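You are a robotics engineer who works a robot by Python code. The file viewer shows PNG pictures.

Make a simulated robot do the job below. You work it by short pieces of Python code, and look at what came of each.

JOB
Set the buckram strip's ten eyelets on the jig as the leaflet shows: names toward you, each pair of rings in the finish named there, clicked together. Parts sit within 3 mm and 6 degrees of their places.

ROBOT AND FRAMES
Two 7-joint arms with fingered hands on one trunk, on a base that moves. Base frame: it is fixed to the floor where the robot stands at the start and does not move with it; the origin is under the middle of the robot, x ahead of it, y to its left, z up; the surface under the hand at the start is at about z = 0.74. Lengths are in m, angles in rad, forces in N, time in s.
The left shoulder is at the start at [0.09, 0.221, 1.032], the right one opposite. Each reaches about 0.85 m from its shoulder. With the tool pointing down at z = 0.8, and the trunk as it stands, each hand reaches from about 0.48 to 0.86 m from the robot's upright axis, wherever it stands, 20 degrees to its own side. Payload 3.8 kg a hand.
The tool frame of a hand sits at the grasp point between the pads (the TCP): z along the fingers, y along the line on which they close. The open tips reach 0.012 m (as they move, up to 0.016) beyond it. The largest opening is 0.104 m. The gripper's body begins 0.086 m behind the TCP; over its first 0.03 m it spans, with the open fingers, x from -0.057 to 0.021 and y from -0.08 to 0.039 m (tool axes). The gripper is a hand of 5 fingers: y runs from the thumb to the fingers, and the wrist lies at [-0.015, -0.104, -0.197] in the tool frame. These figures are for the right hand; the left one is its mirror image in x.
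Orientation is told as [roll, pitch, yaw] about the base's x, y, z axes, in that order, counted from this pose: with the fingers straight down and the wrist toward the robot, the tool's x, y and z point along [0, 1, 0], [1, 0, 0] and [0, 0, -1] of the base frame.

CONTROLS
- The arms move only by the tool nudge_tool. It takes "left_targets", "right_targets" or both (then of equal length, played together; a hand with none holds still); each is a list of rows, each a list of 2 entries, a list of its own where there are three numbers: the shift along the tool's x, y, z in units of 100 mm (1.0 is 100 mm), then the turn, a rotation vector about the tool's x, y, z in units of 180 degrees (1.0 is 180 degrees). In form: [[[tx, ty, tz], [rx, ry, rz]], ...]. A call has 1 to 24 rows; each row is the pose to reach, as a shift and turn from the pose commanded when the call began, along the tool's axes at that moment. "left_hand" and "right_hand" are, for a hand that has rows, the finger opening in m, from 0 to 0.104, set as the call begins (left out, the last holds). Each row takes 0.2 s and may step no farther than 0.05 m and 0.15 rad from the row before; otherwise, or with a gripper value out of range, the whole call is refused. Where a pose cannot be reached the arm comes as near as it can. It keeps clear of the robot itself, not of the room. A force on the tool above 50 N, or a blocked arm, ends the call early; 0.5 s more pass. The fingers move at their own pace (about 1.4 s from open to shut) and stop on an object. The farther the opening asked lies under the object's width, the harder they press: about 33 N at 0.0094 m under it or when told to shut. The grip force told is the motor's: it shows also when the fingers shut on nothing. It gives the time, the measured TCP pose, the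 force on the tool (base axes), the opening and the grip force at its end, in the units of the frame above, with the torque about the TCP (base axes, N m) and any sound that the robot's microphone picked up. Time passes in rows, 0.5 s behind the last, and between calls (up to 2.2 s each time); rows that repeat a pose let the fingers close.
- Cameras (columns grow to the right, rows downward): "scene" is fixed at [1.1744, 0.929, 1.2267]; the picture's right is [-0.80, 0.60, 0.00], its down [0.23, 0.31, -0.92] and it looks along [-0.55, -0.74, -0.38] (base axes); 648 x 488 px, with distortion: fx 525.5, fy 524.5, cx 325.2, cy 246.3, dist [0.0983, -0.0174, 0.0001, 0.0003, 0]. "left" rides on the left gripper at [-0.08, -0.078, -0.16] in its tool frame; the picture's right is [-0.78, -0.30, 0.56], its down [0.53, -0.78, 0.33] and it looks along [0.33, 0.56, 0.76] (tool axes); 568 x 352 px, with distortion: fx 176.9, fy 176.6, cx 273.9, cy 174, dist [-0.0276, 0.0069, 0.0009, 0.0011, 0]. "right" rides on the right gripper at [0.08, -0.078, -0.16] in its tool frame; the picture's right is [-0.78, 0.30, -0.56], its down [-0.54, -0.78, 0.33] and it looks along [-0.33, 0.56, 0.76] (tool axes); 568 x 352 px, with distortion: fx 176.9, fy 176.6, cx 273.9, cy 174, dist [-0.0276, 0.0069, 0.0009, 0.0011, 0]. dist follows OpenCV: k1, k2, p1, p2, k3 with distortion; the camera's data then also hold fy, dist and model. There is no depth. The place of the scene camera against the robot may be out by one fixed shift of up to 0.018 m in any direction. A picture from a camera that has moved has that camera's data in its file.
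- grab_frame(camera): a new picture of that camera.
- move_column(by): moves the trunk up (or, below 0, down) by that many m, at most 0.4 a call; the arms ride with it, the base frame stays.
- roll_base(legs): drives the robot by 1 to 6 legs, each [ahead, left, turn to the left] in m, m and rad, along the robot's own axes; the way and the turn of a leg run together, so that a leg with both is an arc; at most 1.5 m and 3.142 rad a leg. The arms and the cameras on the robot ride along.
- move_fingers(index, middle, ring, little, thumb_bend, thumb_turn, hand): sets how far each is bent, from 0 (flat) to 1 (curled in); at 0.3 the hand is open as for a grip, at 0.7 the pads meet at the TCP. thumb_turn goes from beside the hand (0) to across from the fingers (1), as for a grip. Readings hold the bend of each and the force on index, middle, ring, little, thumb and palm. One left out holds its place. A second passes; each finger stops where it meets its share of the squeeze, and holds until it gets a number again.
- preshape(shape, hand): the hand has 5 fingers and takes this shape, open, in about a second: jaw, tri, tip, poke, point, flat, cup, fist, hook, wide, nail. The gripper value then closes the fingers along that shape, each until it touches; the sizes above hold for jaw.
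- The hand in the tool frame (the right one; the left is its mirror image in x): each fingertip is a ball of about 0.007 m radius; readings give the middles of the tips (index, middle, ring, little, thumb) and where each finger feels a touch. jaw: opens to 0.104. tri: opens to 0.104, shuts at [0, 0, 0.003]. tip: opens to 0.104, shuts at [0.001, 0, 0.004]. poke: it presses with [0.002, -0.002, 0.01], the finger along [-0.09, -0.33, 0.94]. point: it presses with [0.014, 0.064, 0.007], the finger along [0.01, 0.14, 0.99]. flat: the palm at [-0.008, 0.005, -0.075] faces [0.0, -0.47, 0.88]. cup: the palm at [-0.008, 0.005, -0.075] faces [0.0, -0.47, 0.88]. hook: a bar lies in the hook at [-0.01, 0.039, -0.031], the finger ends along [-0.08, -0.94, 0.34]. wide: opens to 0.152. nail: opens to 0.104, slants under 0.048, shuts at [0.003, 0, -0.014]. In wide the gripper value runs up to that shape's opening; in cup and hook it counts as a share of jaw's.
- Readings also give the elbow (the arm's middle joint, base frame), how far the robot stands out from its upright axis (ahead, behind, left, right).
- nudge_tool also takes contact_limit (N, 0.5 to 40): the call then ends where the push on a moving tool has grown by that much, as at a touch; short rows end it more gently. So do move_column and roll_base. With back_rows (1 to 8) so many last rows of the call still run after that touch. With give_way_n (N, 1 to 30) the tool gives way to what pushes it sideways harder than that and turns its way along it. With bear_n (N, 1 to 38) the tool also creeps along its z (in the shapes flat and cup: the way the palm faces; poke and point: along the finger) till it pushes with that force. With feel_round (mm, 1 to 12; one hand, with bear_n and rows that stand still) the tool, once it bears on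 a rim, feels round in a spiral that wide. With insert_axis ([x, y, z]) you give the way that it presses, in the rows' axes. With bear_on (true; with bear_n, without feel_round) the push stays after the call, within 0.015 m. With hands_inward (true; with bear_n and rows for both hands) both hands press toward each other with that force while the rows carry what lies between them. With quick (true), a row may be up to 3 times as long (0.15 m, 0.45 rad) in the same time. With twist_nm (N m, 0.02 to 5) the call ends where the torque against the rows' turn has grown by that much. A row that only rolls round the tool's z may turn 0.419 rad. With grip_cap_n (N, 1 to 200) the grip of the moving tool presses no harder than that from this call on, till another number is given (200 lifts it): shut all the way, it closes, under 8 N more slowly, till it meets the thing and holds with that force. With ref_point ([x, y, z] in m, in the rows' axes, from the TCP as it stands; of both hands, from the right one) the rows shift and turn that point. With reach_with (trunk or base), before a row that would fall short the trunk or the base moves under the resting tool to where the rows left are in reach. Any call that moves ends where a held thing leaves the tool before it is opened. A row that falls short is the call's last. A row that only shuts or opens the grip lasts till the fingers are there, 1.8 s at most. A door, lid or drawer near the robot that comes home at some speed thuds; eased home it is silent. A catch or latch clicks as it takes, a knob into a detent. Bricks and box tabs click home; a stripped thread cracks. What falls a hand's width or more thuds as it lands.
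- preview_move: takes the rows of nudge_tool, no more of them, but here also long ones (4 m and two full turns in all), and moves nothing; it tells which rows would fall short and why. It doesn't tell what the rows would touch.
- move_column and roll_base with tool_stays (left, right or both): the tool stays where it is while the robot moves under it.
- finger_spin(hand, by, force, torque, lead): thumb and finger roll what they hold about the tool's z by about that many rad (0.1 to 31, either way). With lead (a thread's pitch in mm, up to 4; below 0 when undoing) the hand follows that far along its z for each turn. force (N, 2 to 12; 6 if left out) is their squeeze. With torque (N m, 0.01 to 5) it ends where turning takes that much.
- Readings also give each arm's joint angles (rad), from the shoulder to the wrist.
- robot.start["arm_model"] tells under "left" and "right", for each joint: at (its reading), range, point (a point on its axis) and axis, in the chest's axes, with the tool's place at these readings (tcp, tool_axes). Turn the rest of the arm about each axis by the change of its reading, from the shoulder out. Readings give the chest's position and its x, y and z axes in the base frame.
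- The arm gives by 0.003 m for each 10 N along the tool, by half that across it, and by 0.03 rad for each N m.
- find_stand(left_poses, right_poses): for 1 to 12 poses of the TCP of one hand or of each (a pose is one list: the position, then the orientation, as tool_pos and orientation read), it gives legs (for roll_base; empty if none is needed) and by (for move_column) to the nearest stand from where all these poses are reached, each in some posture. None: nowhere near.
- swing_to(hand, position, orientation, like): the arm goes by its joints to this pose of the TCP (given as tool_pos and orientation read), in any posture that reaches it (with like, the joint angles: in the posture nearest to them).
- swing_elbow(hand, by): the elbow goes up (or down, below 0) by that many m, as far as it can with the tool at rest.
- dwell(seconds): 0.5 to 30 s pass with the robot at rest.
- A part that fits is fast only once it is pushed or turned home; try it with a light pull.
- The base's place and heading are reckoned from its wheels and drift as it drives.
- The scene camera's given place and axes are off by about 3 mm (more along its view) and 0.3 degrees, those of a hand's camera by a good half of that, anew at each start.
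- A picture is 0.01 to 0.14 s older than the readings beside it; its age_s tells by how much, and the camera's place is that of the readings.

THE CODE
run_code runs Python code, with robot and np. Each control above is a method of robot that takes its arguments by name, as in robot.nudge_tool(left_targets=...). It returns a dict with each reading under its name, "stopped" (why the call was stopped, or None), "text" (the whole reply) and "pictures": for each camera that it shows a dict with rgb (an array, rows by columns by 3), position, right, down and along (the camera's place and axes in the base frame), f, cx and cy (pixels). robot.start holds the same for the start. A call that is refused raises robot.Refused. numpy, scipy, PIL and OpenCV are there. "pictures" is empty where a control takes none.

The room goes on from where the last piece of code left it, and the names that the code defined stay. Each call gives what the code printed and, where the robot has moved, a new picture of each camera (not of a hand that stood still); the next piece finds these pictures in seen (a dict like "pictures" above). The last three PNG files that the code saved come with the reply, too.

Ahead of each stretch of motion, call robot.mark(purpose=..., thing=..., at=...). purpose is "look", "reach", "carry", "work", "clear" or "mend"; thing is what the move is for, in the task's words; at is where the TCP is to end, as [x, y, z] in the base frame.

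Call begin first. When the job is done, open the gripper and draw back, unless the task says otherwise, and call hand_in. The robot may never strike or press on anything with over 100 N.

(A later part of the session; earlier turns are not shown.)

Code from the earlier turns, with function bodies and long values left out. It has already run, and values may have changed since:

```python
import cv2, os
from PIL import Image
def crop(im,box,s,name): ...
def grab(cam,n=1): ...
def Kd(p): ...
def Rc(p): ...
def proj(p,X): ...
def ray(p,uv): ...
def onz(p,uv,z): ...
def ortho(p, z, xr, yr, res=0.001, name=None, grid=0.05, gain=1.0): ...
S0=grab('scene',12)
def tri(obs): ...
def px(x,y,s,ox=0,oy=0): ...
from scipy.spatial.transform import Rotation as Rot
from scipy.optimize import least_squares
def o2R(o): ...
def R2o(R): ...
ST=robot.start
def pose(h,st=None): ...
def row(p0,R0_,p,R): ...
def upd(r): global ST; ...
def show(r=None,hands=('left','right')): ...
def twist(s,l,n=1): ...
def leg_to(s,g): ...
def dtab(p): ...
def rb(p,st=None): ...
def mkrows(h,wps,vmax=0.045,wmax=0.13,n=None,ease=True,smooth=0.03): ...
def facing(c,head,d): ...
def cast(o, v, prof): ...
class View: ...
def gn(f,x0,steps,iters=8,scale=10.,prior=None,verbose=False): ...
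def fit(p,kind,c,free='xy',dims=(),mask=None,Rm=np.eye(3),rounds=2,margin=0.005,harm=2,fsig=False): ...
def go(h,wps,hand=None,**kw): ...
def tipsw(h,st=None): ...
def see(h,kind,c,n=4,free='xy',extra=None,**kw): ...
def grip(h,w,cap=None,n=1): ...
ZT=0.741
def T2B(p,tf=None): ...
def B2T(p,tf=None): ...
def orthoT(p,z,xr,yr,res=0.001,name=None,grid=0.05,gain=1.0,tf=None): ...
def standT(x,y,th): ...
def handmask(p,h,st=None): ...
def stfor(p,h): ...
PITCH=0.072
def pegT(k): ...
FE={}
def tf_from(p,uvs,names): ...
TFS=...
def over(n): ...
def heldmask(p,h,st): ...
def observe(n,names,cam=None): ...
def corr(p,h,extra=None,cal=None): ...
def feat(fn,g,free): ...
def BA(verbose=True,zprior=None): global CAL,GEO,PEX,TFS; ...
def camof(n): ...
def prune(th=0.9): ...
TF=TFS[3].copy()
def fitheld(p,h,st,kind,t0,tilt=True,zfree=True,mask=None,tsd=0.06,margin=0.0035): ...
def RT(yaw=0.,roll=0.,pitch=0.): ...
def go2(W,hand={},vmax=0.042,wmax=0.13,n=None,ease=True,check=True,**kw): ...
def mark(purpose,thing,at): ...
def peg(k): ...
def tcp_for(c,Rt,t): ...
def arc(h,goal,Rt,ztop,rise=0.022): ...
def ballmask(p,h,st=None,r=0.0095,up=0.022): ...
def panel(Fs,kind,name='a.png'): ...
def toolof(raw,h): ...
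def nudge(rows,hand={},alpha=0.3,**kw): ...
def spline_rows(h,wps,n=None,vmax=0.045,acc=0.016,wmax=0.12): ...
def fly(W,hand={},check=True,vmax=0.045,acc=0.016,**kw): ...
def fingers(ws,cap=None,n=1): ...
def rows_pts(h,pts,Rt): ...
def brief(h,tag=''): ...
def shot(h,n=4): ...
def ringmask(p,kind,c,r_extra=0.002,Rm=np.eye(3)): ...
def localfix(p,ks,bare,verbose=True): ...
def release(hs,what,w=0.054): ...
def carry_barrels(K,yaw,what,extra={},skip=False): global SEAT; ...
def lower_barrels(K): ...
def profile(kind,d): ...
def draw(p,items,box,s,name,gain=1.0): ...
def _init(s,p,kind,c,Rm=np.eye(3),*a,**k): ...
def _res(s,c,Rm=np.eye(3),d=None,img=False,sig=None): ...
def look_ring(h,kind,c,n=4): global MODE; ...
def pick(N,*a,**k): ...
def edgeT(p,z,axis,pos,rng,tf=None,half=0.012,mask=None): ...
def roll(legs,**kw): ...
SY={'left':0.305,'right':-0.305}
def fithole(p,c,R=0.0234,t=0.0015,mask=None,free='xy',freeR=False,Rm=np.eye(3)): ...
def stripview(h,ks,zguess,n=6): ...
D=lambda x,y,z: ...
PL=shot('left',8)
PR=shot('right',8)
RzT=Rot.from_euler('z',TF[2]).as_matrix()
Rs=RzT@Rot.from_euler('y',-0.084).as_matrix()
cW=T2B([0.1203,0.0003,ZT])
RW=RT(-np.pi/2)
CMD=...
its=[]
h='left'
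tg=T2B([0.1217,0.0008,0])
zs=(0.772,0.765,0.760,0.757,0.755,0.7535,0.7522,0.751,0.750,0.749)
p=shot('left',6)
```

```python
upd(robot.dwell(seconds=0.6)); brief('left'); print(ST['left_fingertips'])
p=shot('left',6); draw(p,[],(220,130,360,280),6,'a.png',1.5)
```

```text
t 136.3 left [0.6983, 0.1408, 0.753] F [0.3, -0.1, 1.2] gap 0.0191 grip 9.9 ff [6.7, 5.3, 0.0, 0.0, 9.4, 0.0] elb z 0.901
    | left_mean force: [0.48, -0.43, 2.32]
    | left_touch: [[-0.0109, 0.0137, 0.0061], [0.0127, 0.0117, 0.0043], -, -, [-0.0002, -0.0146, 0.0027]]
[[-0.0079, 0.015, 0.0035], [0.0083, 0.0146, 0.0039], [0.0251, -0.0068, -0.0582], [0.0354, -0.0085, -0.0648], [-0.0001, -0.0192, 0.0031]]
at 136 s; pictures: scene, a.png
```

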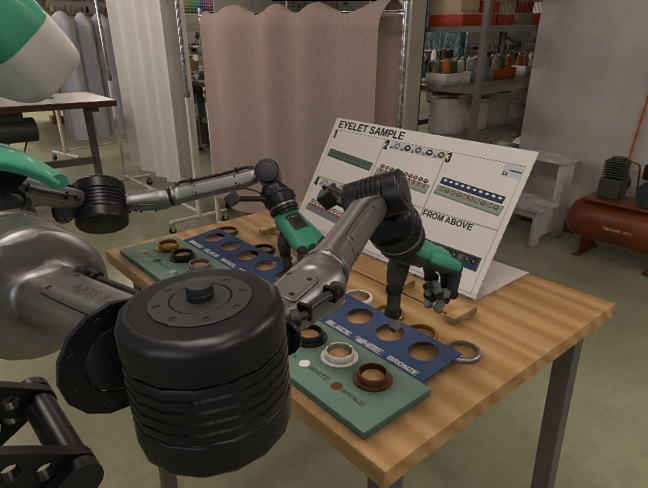

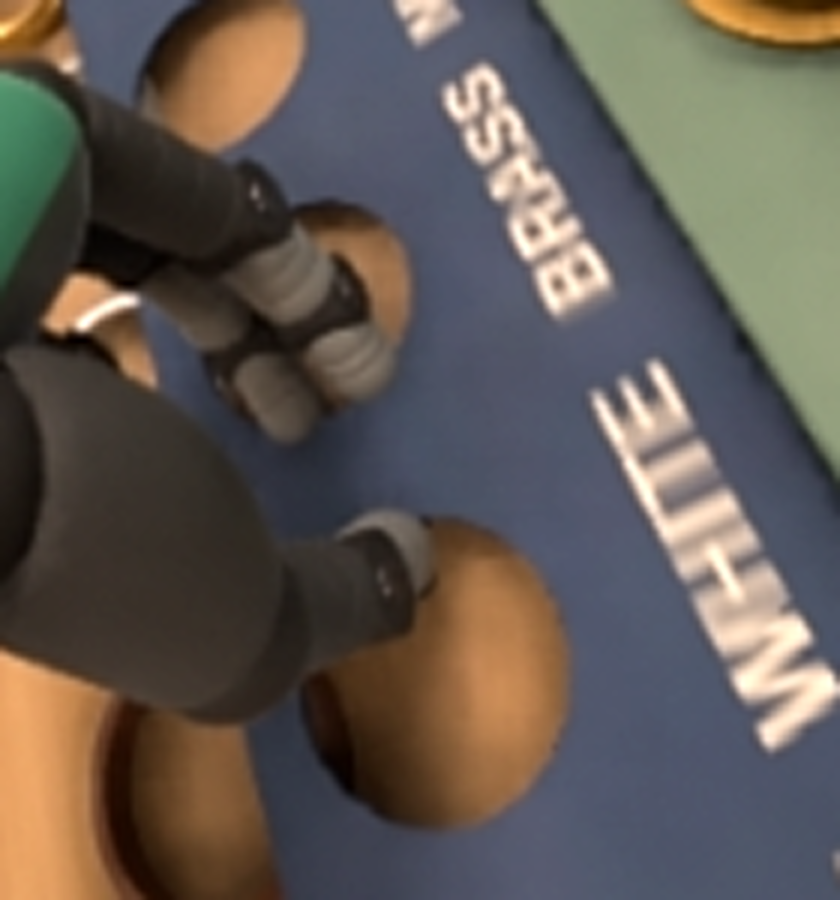

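```python
h='left'
p=shot(h,6); p0,R_=p['tool']
def strip_model(x,k):   # x: centre (3), rotvec(3) in table frame
    Rm=Rot.from_rotvec(x[3:]).as_matrix(); return T2B(x[:3]+Rm@np.array([0,(5.5-k)*PITCH,0])),RzT@Rm
def stripfit(views,x0,prior=(0.01,0.01,0.01,0.03,0.05,0.03),verbose=True):
    """views: list of (picture, hole numbers). fits each hole, then the rigid pose"""
    x=np.array(x0,float)
    for it in range(2):
        obs=[]
        for p,ks in views:
            for k in ks:
                c,Rm=strip_model(x,k); V=View(p,'hole',c,Rm,mask=p['m'])
                if not V.ok or V.frac<0.6: continue
                F=fithole(p,c,R=0.0238,mask=p['m'],Rm=Rm)
                if F: obs.append((p,k,proj(p,F['c']),F['e']))
        f=lambda y:np.concatenate([(proj(p,strip_model(y,k)[0])-uv)/0.3 for p,k,uv,e in obs]+[(y-np.array(x0))/np.array(prior)])
        x=least_squares(f,x,loss='soft_l1',x_scale=0.001).x
    if verbose: print('strip',x,'res px',[(p['h'][0]+str(k),round(float(np.linalg.norm(proj(p,strip_model(x,k)[0])-uv)),1)) for p,k,uv,e in obs])
    return x
def drawstrip(p,x,box,s,gain=1.4,extra=[]):
    im=draw(p,[('hole',strip_model(x,k)[0],dict(R=0.0238),strip_model(x,k)[1]) for k in range(1,11)]+extra,box,s,None,gain)
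    Rm=Rot.from_rotvec(x[3:]).as_matrix(); ys=np.linspace(-0.371,0.371,120)
    for xx in (-0.070,0.037):
        for q in (proj(p,T2B(x[:3]+np.c_[np.full(120,xx),ys,np.zeros(120)]@Rm.T))-box[:2]+0.5)*s-0.5:
            if abs(q).max()<5000: cv2.circle(im,(int(q[0]),int(q[1])),1,(255,255,0),-1)
    return im
pr=shot('right',6)
XS=stripfit([(p,(4,5,7,8,9,10)),(pr,(7,8,9,10))],[0.1205,0,0.7484,0,-0.084,0])
mark('mend','buckram strip: lift it off the bench',CMD[h][0]+[0,0,0.02])
q0=CMD[h][0]
nudge({h:rows_pts(h,[q0+D(0.0015*min(z/0.006,1),0,z) for z in (0.002,0.005,0.009,0.013,0.017,0.02,0.021)],CMD[h][1])}); brief(h); print(ST['left_fingertips'])
p=shot(h,6); pr=shot('right',6)
Image.fromarray(np.hstack([drawstrip(p,XS+[0.0015,0,0.02,0,0,0],(180,20,420,352),2.5),drawstrip(pr,XS+[0.0015,0,0.02,0,0,0],(0,0,320,332),2.5)])).save('a.png')
```

```text
strip [ 0.1226  0.0047  0.7476 -0.0015 -0.084  -0.0104] res px [('l4', 0.2), ('l5', 0.3), ('l7', 0.2), ('l8', 0.6), ('l9', 0.3), ('l10', 0.4), ('r7', 0.6), ('r8', 0.7), ('r9', 0.9), ('r10', 1.0)]
 t 138.1 left [0.697, 0.1415, 0.7739] F [-0.4, -0.9, -1.6] gap 0.0178 grip 10.5 ff [4.8, 5.4, 0.1, 0.1, 9.6, 0.0] elb z 0.9045
    | left_touch: [[-0.0109, 0.0108, 0.006], [0.0111, 0.0118, 0.0036], -, -, [0.0001, -0.0146, 0.0031]]
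[[-0.0079, 0.015, 0.0035], [0.0083, 0.0146, 0.0039], [0.0243, -0.0048, -0.0652], [0.0376, -0.0051, -0.0699], [-0.0001, -0.0192, 0.0031]]
at 138 s; pictures: scene, left, a.png
```

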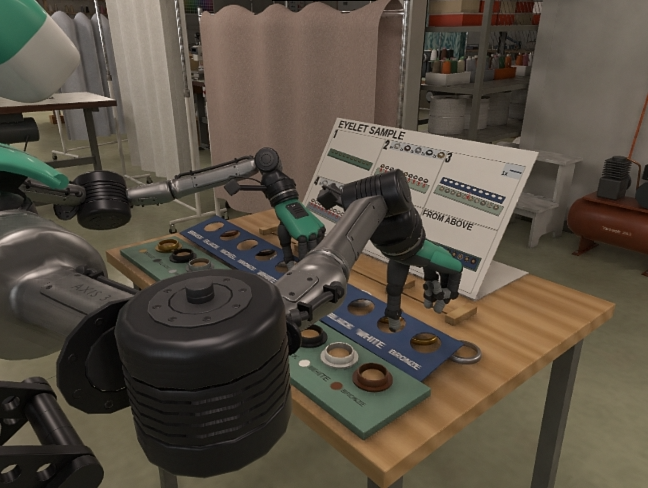

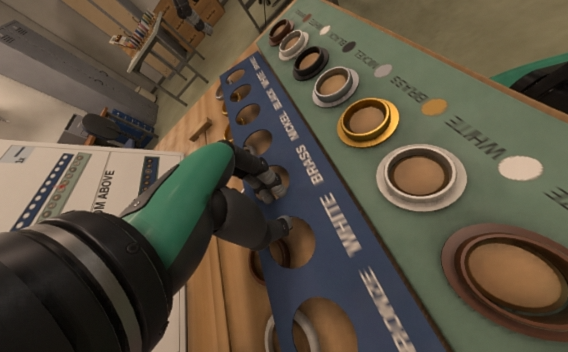

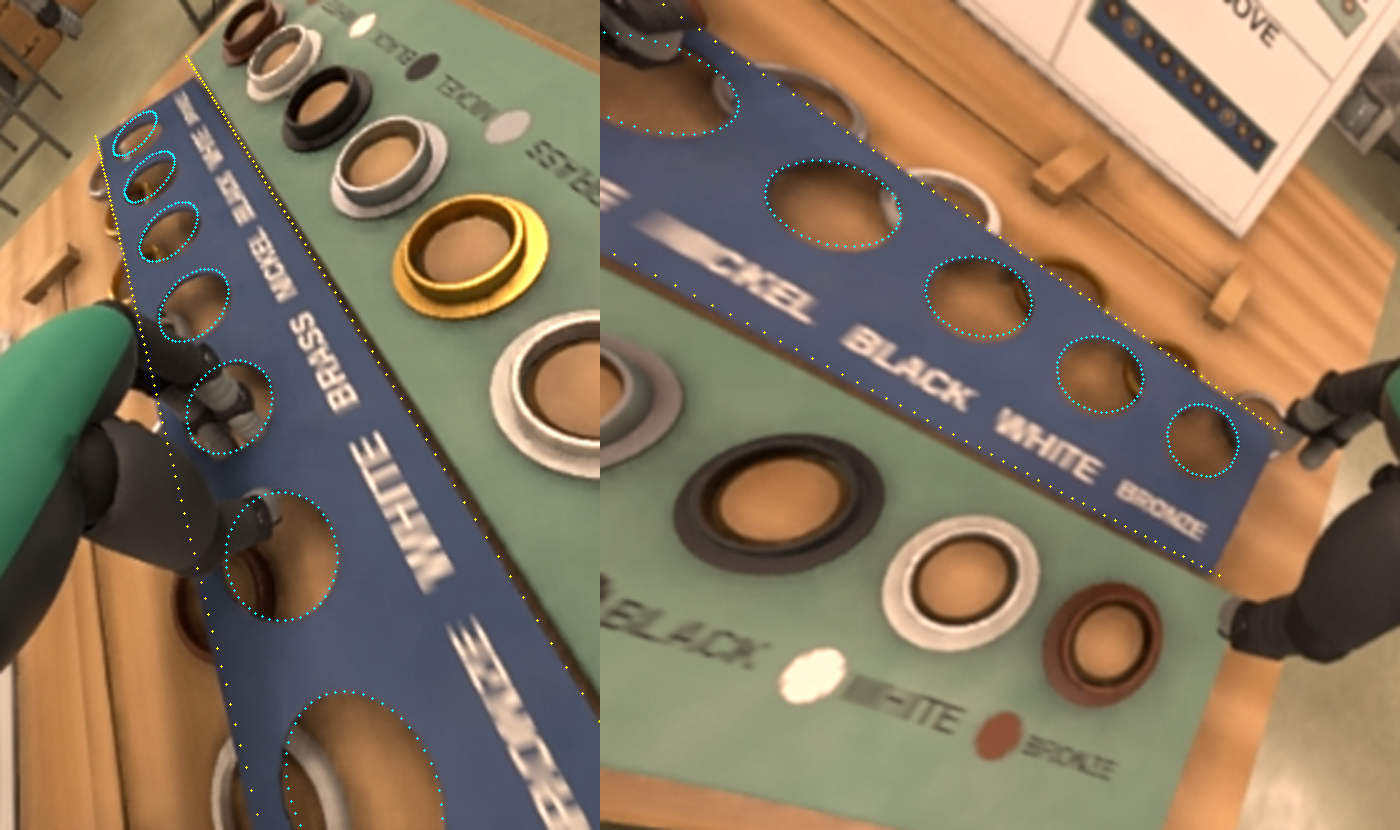

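```python
h='left'; q0,Rq=CMD[h]
RY=lambda a:RzT@Rot.from_euler('y',a).as_matrix()@RzT.T
RZ=lambda a:Rot.from_euler('z',a).as_matrix()
Rl=RZ(0.008)@RY(0.10)@Rq
qT=B2T(q0); goal=T2B([qT[0]-0.1235,qT[1]-0.004,0.789])
mark('carry','buckram strip, onto the barrel rings on the jig',goal-[0,0,0.009])
fly({h:[(q0+D(-0.002,0,0.013),RZ(0.004)@RY(0.05)@Rq),(q0+D(-0.02,0,0.022),Rl),(goal+D(0.015,0,0.005),Rl),(goal,Rl)]},vmax=0.014,acc=0.004); brief(h); print(ST['left_fingertips'])
p=shot(h,8); pr=shot('right',8); SS=grab('scene',6)
XS0=np.array([0,0,0.784,0,0,0])
Image.fromarray(np.hstack([drawstrip(p,XS0,(180,20,420,352),2.5),drawstrip(pr,XS0,(0,20,320,352),2.5)])).save('a.png')
crop(SS['rgb'],(290,290,450,440),7,'b.png'); crop(SS['rgb'],(110,200,290,300),7,'c.png')
```

```text
t 141.7 left [0.8187, 0.1629, 0.7895] F [0.1, 0.2, 0.0] gap 0.017 grip 10.2 ff [3.2, 5.2, 0.0, 0.1, 8.8, 0.0] elb z 0.8743
    | left_touch: [[-0.0089, 0.0094, 0.0064], [0.0102, 0.0101, 0.0042], -, -, [0.0009, -0.0139, 0.0033]]
[[-0.0075, 0.0139, 0.0038], [0.0081, 0.0151, 0.0042], [0.0254, -0.0042, -0.0657], [0.0376, -0.0051, -0.0699], [0.0009, -0.0186, 0.0041]]
at 142 s; pictures: scene, left, a.png, b.png, c.png
```

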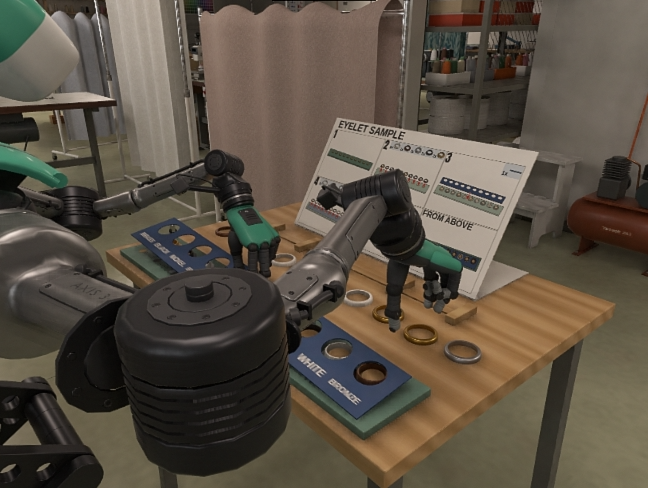

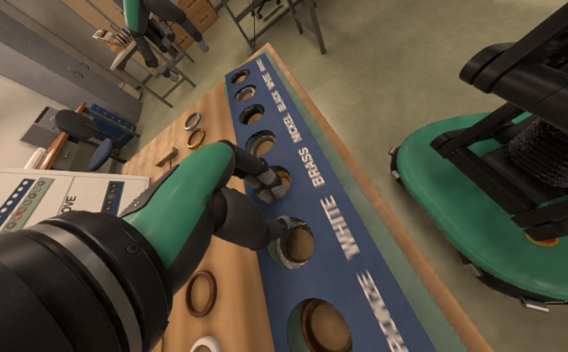

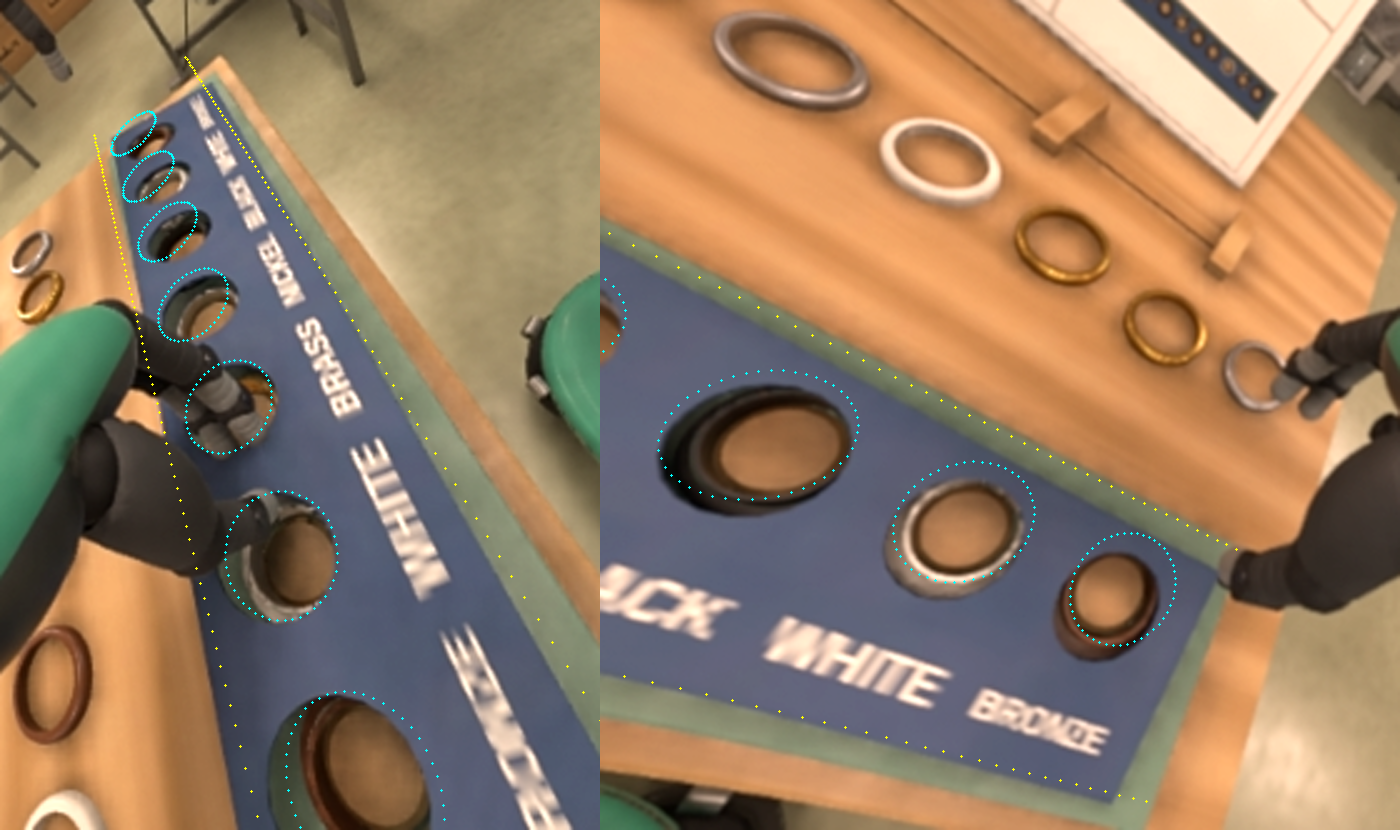

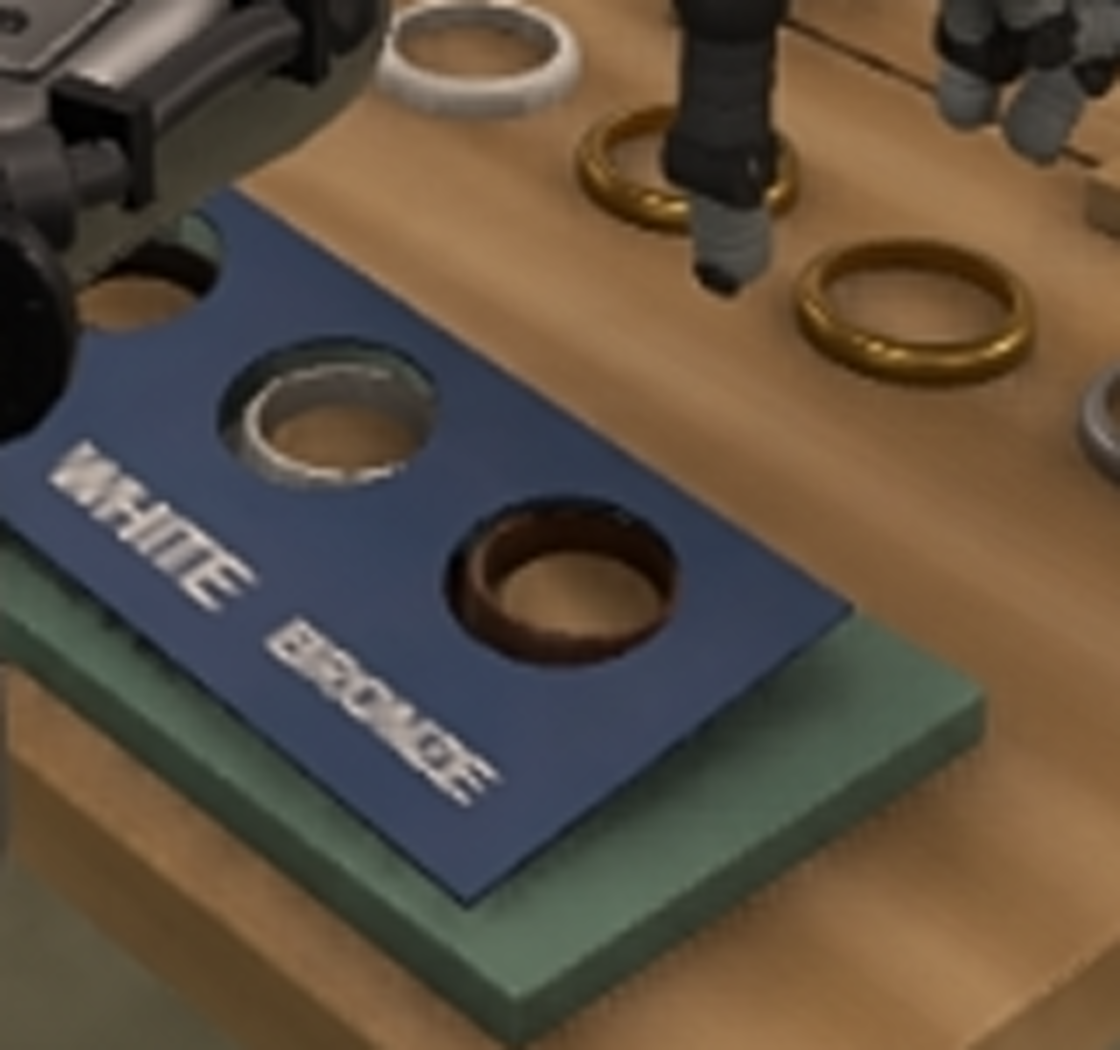

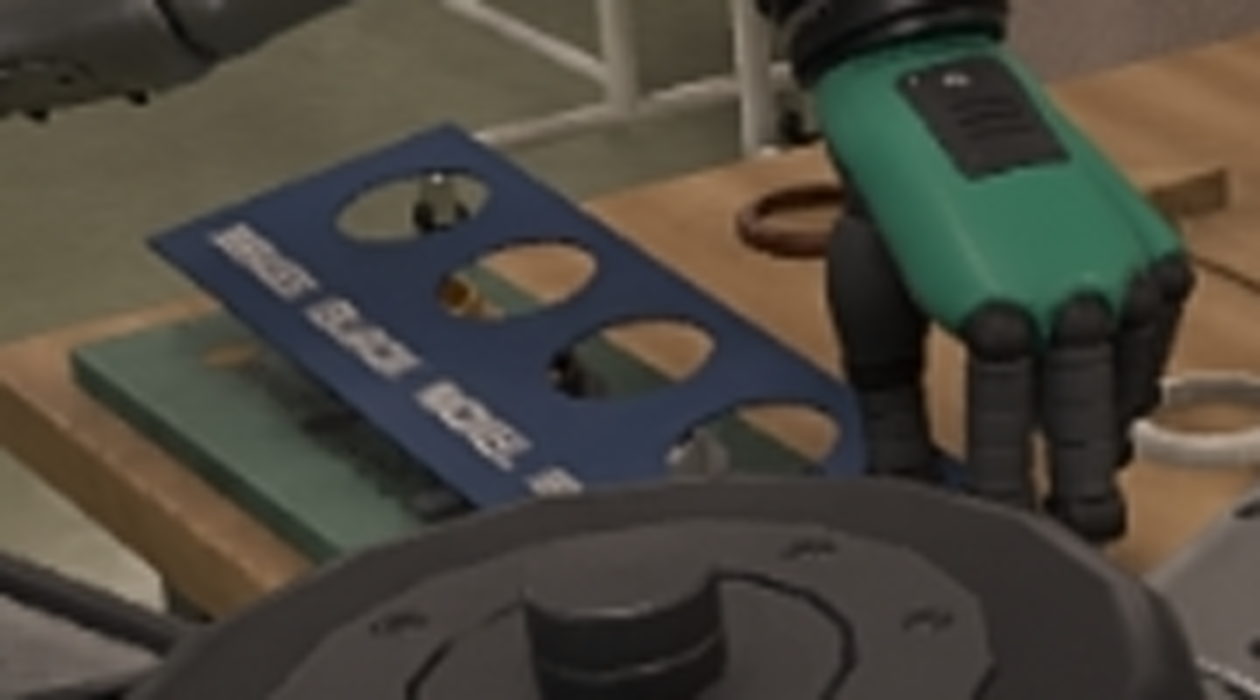

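```python
# scene camera, calibrated straight in the table frame from the first picture
def toT(p,tf):
    q=dict(p); Rz=Rot.from_euler('z',-tf[2]).as_matrix(); q['position']=B2T(p['position'],tf)
    for k in ('right','down','along'): q[k]=Rz@np.array(p[k])
    return q
def toB(p,tf):
    q=dict(p); Rz=Rot.from_euler('z',tf[2]).as_matrix(); q['position']=T2B(p['position'],tf)
    for k in ('right','down','along'): q[k]=Rz@np.array(p[k])
    return q
ST_=toT(corr(S0,'scene'),TFS[0]); MODE='plain'
def adj(p,x):
    q=dict(p); R_=Rc(p); q['position']=np.array(p['position'])+R_.T@x[:3]; q['right'],q['down'],q['along']=Rot.from_rotvec(x[3:]).as_matrix()@R_; return q
ob=[]
for n in ['p%d'%k for k in range(1,11)]+['s%d'%k for k in (4,5,8,9,10)]+['c_bronzeL','c_blackL','c_bronzeM','c_brassM','c_brassR','b_blackR','b_bronzeR','b_bronzeM']:
    F=fit(ST_,FE[n][0],FE[n][1],margin=0.004,harm=1,rounds=3); ob.append((FE[n][1],proj(ST_,F['c'])))
S=least_squares(lambda x:np.r_[np.concatenate([(proj(adj(ST_,x),c)-uv)/0.2 for c,uv in ob]),x/np.array([0.01]*3+[0.006]*3)],np.zeros(6),loss='soft_l1',x_scale=0.001)
SCT=adj(ST_,S.x); print(S.x*1000,np.round([np.linalg.norm(proj(SCT,c)-uv) for c,uv in ob],1))
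def scene(n=6):
    g=grab('scene',n); q=toB(SCT,TF); q['rgb']=g['rgb']; q['f32']=g['f32']; q['h']='scene'; q['sig']=0.5; q['m']=np.zeros(g['rgb'].shape[:2],bool); return q
ps=scene()
def blue(p):
    f=p['f32']; return (f[...,2]-f[...,1])/(f.sum(2)+30)
Image.fromarray(np.hstack([cv2.resize(np.clip(128+blue(q)*1200,0,255).astype(np.uint8),(640,440)) for q in (p,pr)])).save('a.png')
Image.fromarray(cv2.resize(np.clip(128+blue(ps)*1200,0,255).astype(np.uint8)[190:450,100:460],None,fx=3,fy=3)).save('b.png')
```

```text
[ -6.4466  -9.7286 -13.2277   7.8884  -8.3168   2.5578] [0.6 2.1 0.2 0.2 0.  0.1 0.3 0.3 1.4 1.7 3.8 1.  0.2 4.1 5.5 1.  0.2 1.  0.2 0.3 1.2 1.  0.9]
at 142 s; pictures: a.png, b.png
```

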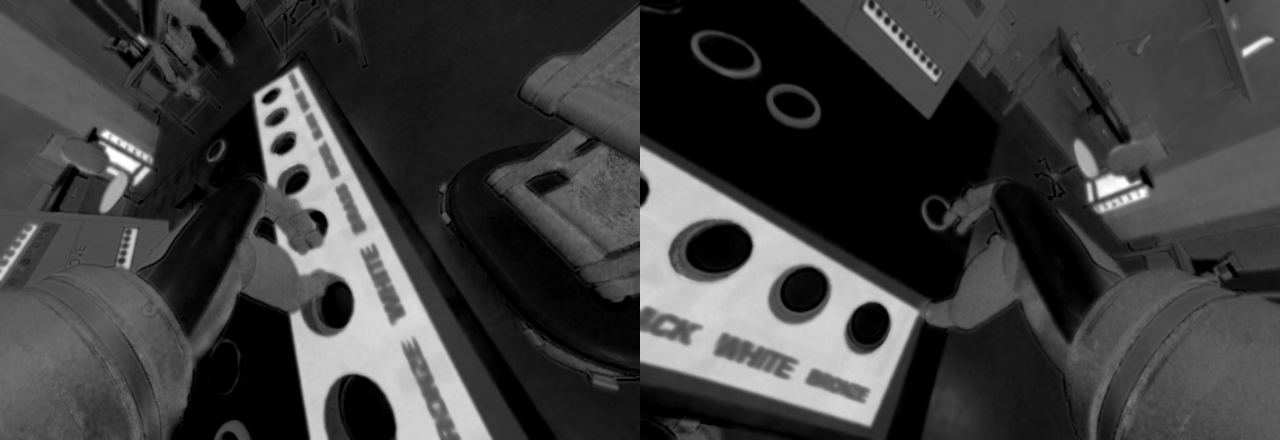

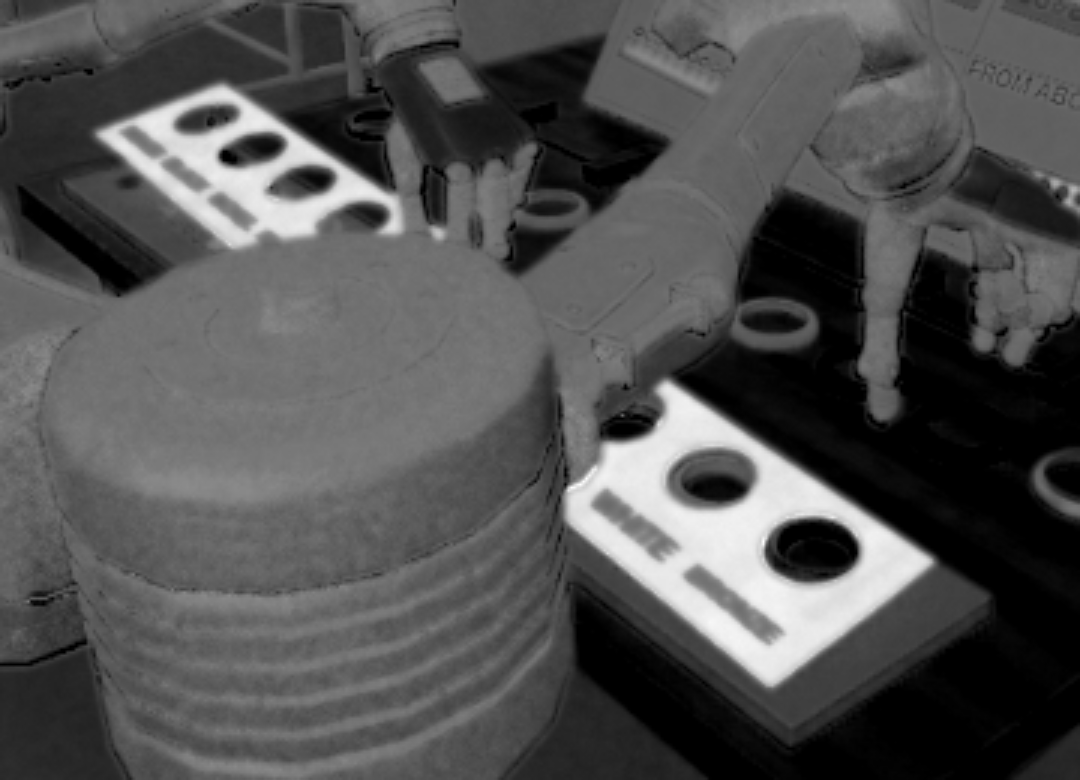

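```python
for it in range(2):
    ob=[]
    for n in ['p%d'%k for k in range(1,11)]+['s%d'%k for k in (4,5,8,9,10)]+['c_bronzeL','c_blackL','c_bronzeM','c_brassM','c_brassR','b_blackR','b_bronzeR','b_bronzeM']:
        F=fit(SCT,FE[n][0],FE[n][1],margin=0.004,harm=1,rounds=3); ob.append((FE[n][1],proj(SCT,F['c'])))
    S=least_squares(lambda x:np.r_[np.concatenate([(proj(adj(ST_,x),c)-uv)/0.2 for c,uv in ob]),x/np.array([0.012]*3+[0.008]*3)],S.x,loss='soft_l1',x_scale=0.001)
    SCT=adj(ST_,S.x); print(S.x*1000,np.round([np.linalg.norm(proj(SCT,c)-uv) for c,uv in ob],1))
ps=scene()
SG=dict(xf=-0.070,xb=0.037,L=0.371,R=0.0238)
def strip_edges():
    P=[];N=[]
    for y in np.linspace(-0.36,0.36,73): P+=[(SG['xf'],y),(SG['xb'],y)]; N+=[(-1,0),(1,0)]
    for x in np.linspace(-0.06,0.03,10): P+=[(x,SG['L']),(x,-SG['L'])]; N+=[(0,1),(0,-1)]
    for k in range(1,11):
        for a in np.linspace(0,2*np.pi,20,endpoint=False): P.append((SG['R']*np.cos(a),(5.5-k)*PITCH+SG['R']*np.sin(a))); N.append((-np.cos(a),-np.sin(a)))
    return np.c_[P,np.zeros(len(P))],np.c_[N,np.zeros(len(N))]
EP,EN=strip_edges()
def edge_world(x,p,P=EP,N=EN):
    Rm=Rot.from_rotvec(x[3:]).as_matrix(); W=x[:3]+P@Rm.T; Nw=N@Rm.T
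    vis=((B2T(p['position'])-W)*Nw).sum(1)>0      # side wall in view: the outline is the lower edge
    W=W-np.outer(vis,Rm[:,2])*0.0015
    return T2B(W),T2B(W+np.cross(Nw,Rm[:,2])*0.001),T2B(W+Nw*0.001)
def stripfit2(views,x0,ranges=(10,7,4,2.5,2),free=range(6),verbose=True):
    x=np.array(x0,float); free=list(free)
    for rg in ranges:
        obs=[]
        for p in views:
            A,Bt,Cn=edge_world(x,p); a=proj(p,A); t=proj(p,Bt)-a; n=np.c_[t[:,1],-t[:,0]]; n/=np.linalg.norm(n,axis=1,keepdims=True)+1e-9; n*=np.sign(((proj(p,Cn)-a)*n).sum(1))[:,None]
            H,W=p['m'].shape; u=np.arange(-rg-2,rg+2.01,0.25); g=(a[:,None]+n[:,None]*u[None,:,None]).astype(np.float32)
            inb=(g[...,0].min(1)>1)&(g[...,0].max(1)<W-2)&(g[...,1].min(1)>1)&(g[...,1].max(1)<H-2); g[~inb]=5
            bl=cv2.remap(blue(p).astype(np.float32),g[...,0],g[...,1],1); mk=cv2.remap(p['m'].astype(np.float32),g[...,0],g[...,1],1)
            ids=[];uv=[]
            for i in np.where(inb)[0]:
                v=bl[i]; best=None
                for j in range(8,len(u)-8):
                    lo,hi=v[j+7],v[j-7]
                    if hi>0.06 and lo<0.01 and mk[i,j-7:j+8].max()==0:
                        th=(hi+max(lo,-0.05))/2
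                        if v[j]>=th>v[j+1]:
                            s_=u[j]+0.25*(v[j]-th)/(v[j]-v[j+1])
                            if best is None or abs(s_)<abs(best): best=s_
                if best is not None: ids.append(i); uv.append(a[i]+n[i]*best)
            if ids: obs.append((p,np.array(ids),np.array(uv),n[ids]))
        def f(y,det=False):
            xx=x.copy(); xx[free]=y; o=[((proj(p,edge_world(xx,p,EP[i],EN[i])[0])-uv)*n).sum(1) for p,i,uv,n in obs]
            return o if det else np.concatenate(o)
        x[free]=least_squares(f,x[free],loss='cauchy',f_scale=max(0.5,rg/5),x_scale=0.001).x
    if verbose: print('strip',x,[(p['h'],len(r),round(float(np.median(np.abs(r))),2)) for (p,_,_,_),r in zip(obs,f(x[free],True))])
    return x
XS=stripfit2([p,pr,ps],[0,0,0.784,0.03,-0.08,-0.015])
for v in ([p],[pr],[ps],[p,ps],[pr,ps]): stripfit2(v,XS,(3,2))
print(np.array([B2T(strip_model(XS,k)[0]) for k in (1,5,6,10)]))
Image.fromarray(np.hstack([drawstrip(p,XS,(180,20,420,352),2.5),drawstrip(pr,XS,(0,20,320,352),2.5)])).save('a.png')
Image.fromarray(drawstrip(ps,XS,(100,200,450,440),4)).save('b.png')
```

```text
[ -6.2853 -10.7163 -14.2406   8.686   -8.3941   2.9442] [0.5 0.3 0.1 0.1 0.  0.  1.2 0.3 0.2 1.4 1.3 1.2 0.1 4.8 3.1 0.2 0.9 0.8 0.1 0.2 1.1 0.1 0.7]
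[ -4.8456 -11.3416 -13.4334   9.3654  -7.4151   2.487 ] [0.8 1.9 0.2 0.3 0.1 0.  1.3 0.2 0.5 1.  3.4 1.3 0.4 5.2 4.  0.3 0.7 0.8 0.2 0.2 1.4 0.  0.7]
strip [-0.0008  0.0013  0.7932  0.0423 -0.157  -0.0194] [('left', 20, 0.59), ('right', 4, 0.66), ('scene', 221, 0.37)]
strip [ 0.0018 -0.0003  0.778   0.0286 -0.0744 -0.0266] [('left', 50, 0.11)]
strip [ 0.0369 -0.0522  0.9399  0.0042 -0.1465 -0.0258] [('right', 4, 0.0)]
strip [-0.0048 -0.0042  0.7972  0.0361 -0.1415 -0.0241] [('scene', 222, 0.37)]
strip [-0.0007  0.0015  0.793   0.0426 -0.1576 -0.0192] [('left', 24, 0.41), ('scene', 220, 0.39)]
strip [-0.0012  0.0007  0.7936  0.0418 -0.1545 -0.0197] [('right', 2, 0.54), ('scene', 221, 0.38)]
[[ 0.0044  0.325   0.8073]
 [-0.0002  0.0373  0.7947]
 [-0.0014 -0.0347  0.7916]
 [-0.006  -0.3223  0.779 ]]
at 142 s; pictures: a.png, b.png
```

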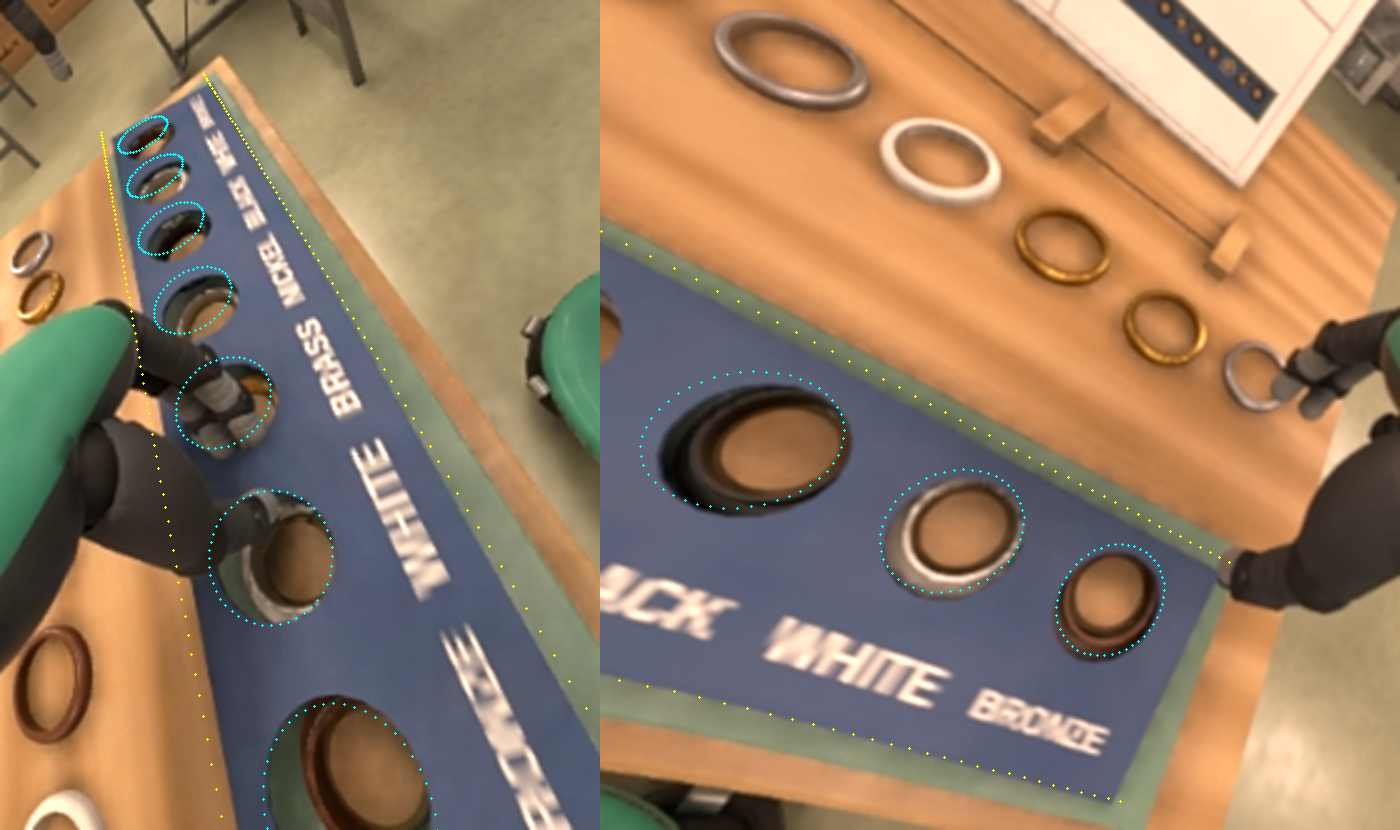

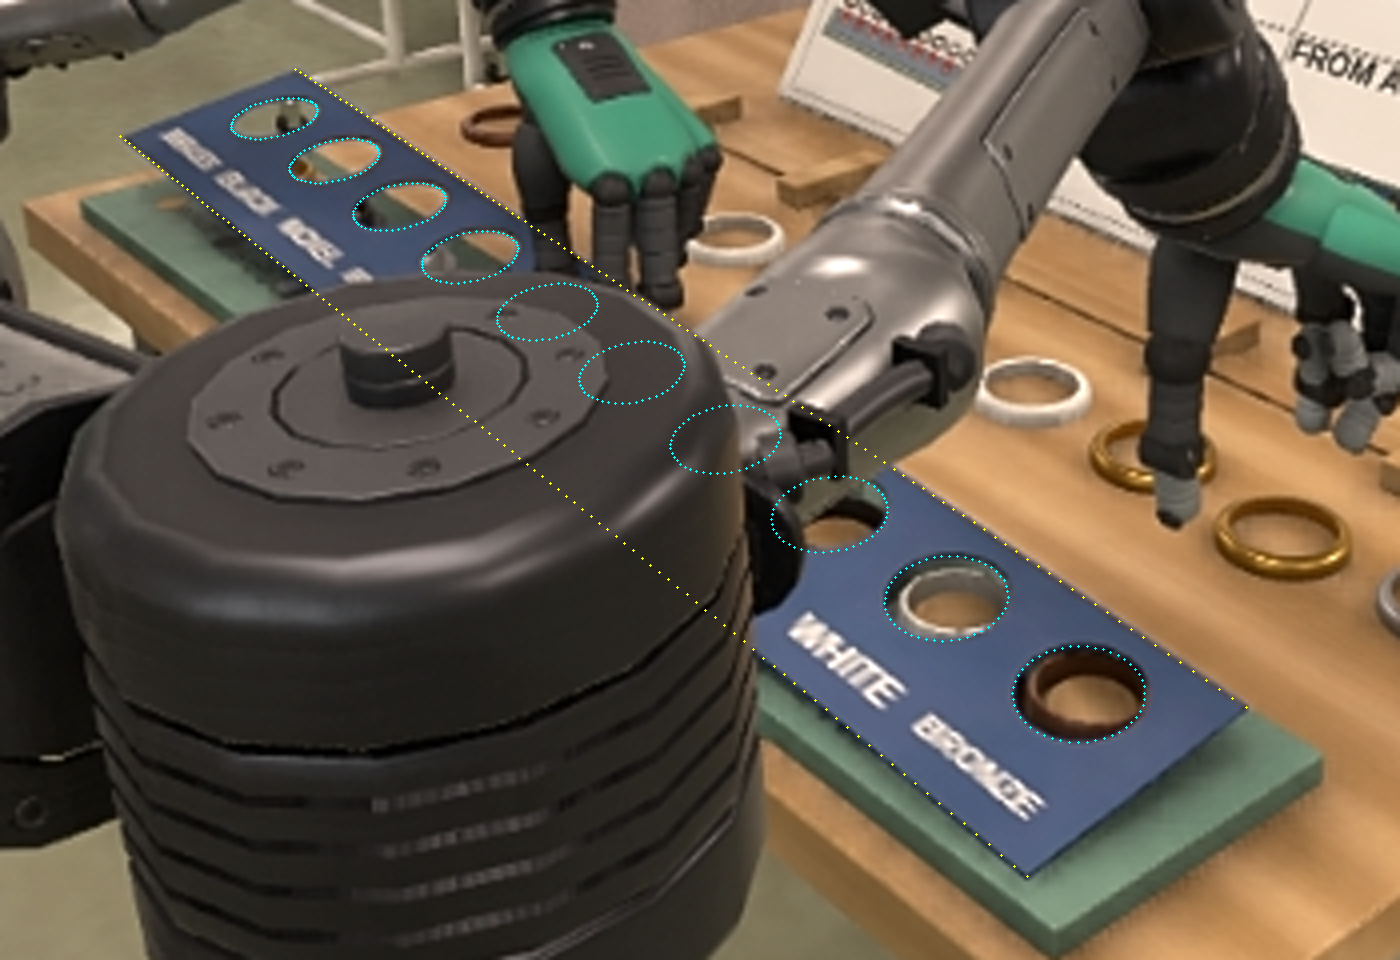

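```python
man={'s10':(773,887),'s9':(699,835),'s8':(634,789),'s7':(577,750),'s6':(524,714),'s5':(478,681),'s4':(435,651),'s3':(396,624),'s2':(361,600),'s1':(328,578)}
ob=[(FE[n][1],np.array(px(*uv,2.3))) for n,uv in man.items()]
ob+=[(FE[n][1]+[0,0,0.004],np.array(px(*uv,2.3))) for n,uv in {'c_nickelR':(1063,809),'c_brassR':(969,770),'c_whiteR':(822,685),'c_bronzeM':(702,624),'c_blackL':(603,574),'c_bronzeL':(521,532)}.items()]
def solve(ob,x0): return least_squares(lambda x:np.r_[np.concatenate([(proj(adj(ST_,x),c)-uv)/0.2 for c,uv in ob]),x/np.array([0.015]*3+[0.01]*3)],x0,loss='soft_l1',x_scale=0.001).x
xs=solve(ob,np.zeros(6)); SCT=adj(ST_,xs); print(xs*1000,np.round([np.linalg.norm(proj(SCT,c)-uv) for c,uv in ob],1))
ob=[]
for n in ['p%d'%k for k in range(1,11)]+['s%d'%k for k in (4,5,8,9,10)]+['c_bronzeL','c_blackL','c_bronzeM','c_brassM','c_brassR','b_blackR','b_bronzeR','b_bronzeM']:
    F=fit(SCT,FE[n][0],FE[n][1],margin=0.004,harm=1,rounds=3); ob.append((FE[n][1],proj(SCT,F['c'])))
xs=solve(ob,xs); SCT=adj(ST_,xs); print(xs*1000,np.round([np.linalg.norm(proj(SCT,c)-uv) for c,uv in ob],1))
ps=scene()
_b0=blue
BOFF={'left':0.0,'right':0.022,'scene':0.0}
print([float(np.percentile(_b0(q),97)) for q in (p,pr,ps)])
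def blue(p): return _b0(p)+BOFF[p['h']]
XS=stripfit2([p,pr],[0.001,0,0.782,0.04,-0.1,-0.022])
for v in ([p],[pr],[ps],[p,pr,ps]): x_=stripfit2(v,XS,(4,3,2))
print(np.array([B2T(strip_model(XS,k)[0]) for k in (1,5,6,10)]))
Image.fromarray(np.hstack([drawstrip(p,XS,(180,20,420,352),2.5),drawstrip(pr,XS,(0,20,320,352),2.5)])).save('a.png')
Image.fromarray(drawstrip(ps,XS,(100,200,450,440),4)).save('b.png')
```

```text
[ 0.2855  9.0275 -2.3462 -1.7695 -3.5106 -1.1541] [0.2 0.2 0.3 0.4 0.4 0.2 0.1 0.2 0.3 0.3 0.1 0.3 0.1 0.2 0.6 0.3]
[ 0.8618  8.5803 -1.2881 -0.6875 -2.8324 -0.9936] [0.3 0.1 0.1 0.1 0.1 0.1 0.1 0.  0.1 0.1 0.1 0.2 0.1 0.1 0.2 0.5 0.4 0.3 0.2 0.1 0.4 0.3 0.1]
[0.06533192843198776, 0.06374085694551468, 0.0]
strip [ 0.0004  0.0001  0.7815  0.0383 -0.1616 -0.0337] [('left', 49, 0.47), ('right', 114, 0.39)]
strip [ 0.0016  0.0001  0.7793  0.0338 -0.0972 -0.0272] [('left', 53, 0.16)]
strip [-0.0006 -0.0005  0.7843  0.0487 -0.1633 -0.0309] [('right', 115, 0.2)]
strip [ 0.0007  0.0006  0.7838  0.0469 -0.1425 -0.022 ] [('scene', 219, 0.37)]
strip [-0.0009 -0.0003  0.7846  0.0447 -0.1474 -0.0267] [('left', 45, 0.81), ('right', 113, 0.57), ('scene', 213, 0.46)]
[[ 0.0103  0.3237  0.7947]
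 [ 0.0015  0.036   0.783 ]
 [-0.0007 -0.0359  0.78  ]
 [-0.0094 -0.3235  0.7682]]
at 142 s; pictures: a.png, b.png
```

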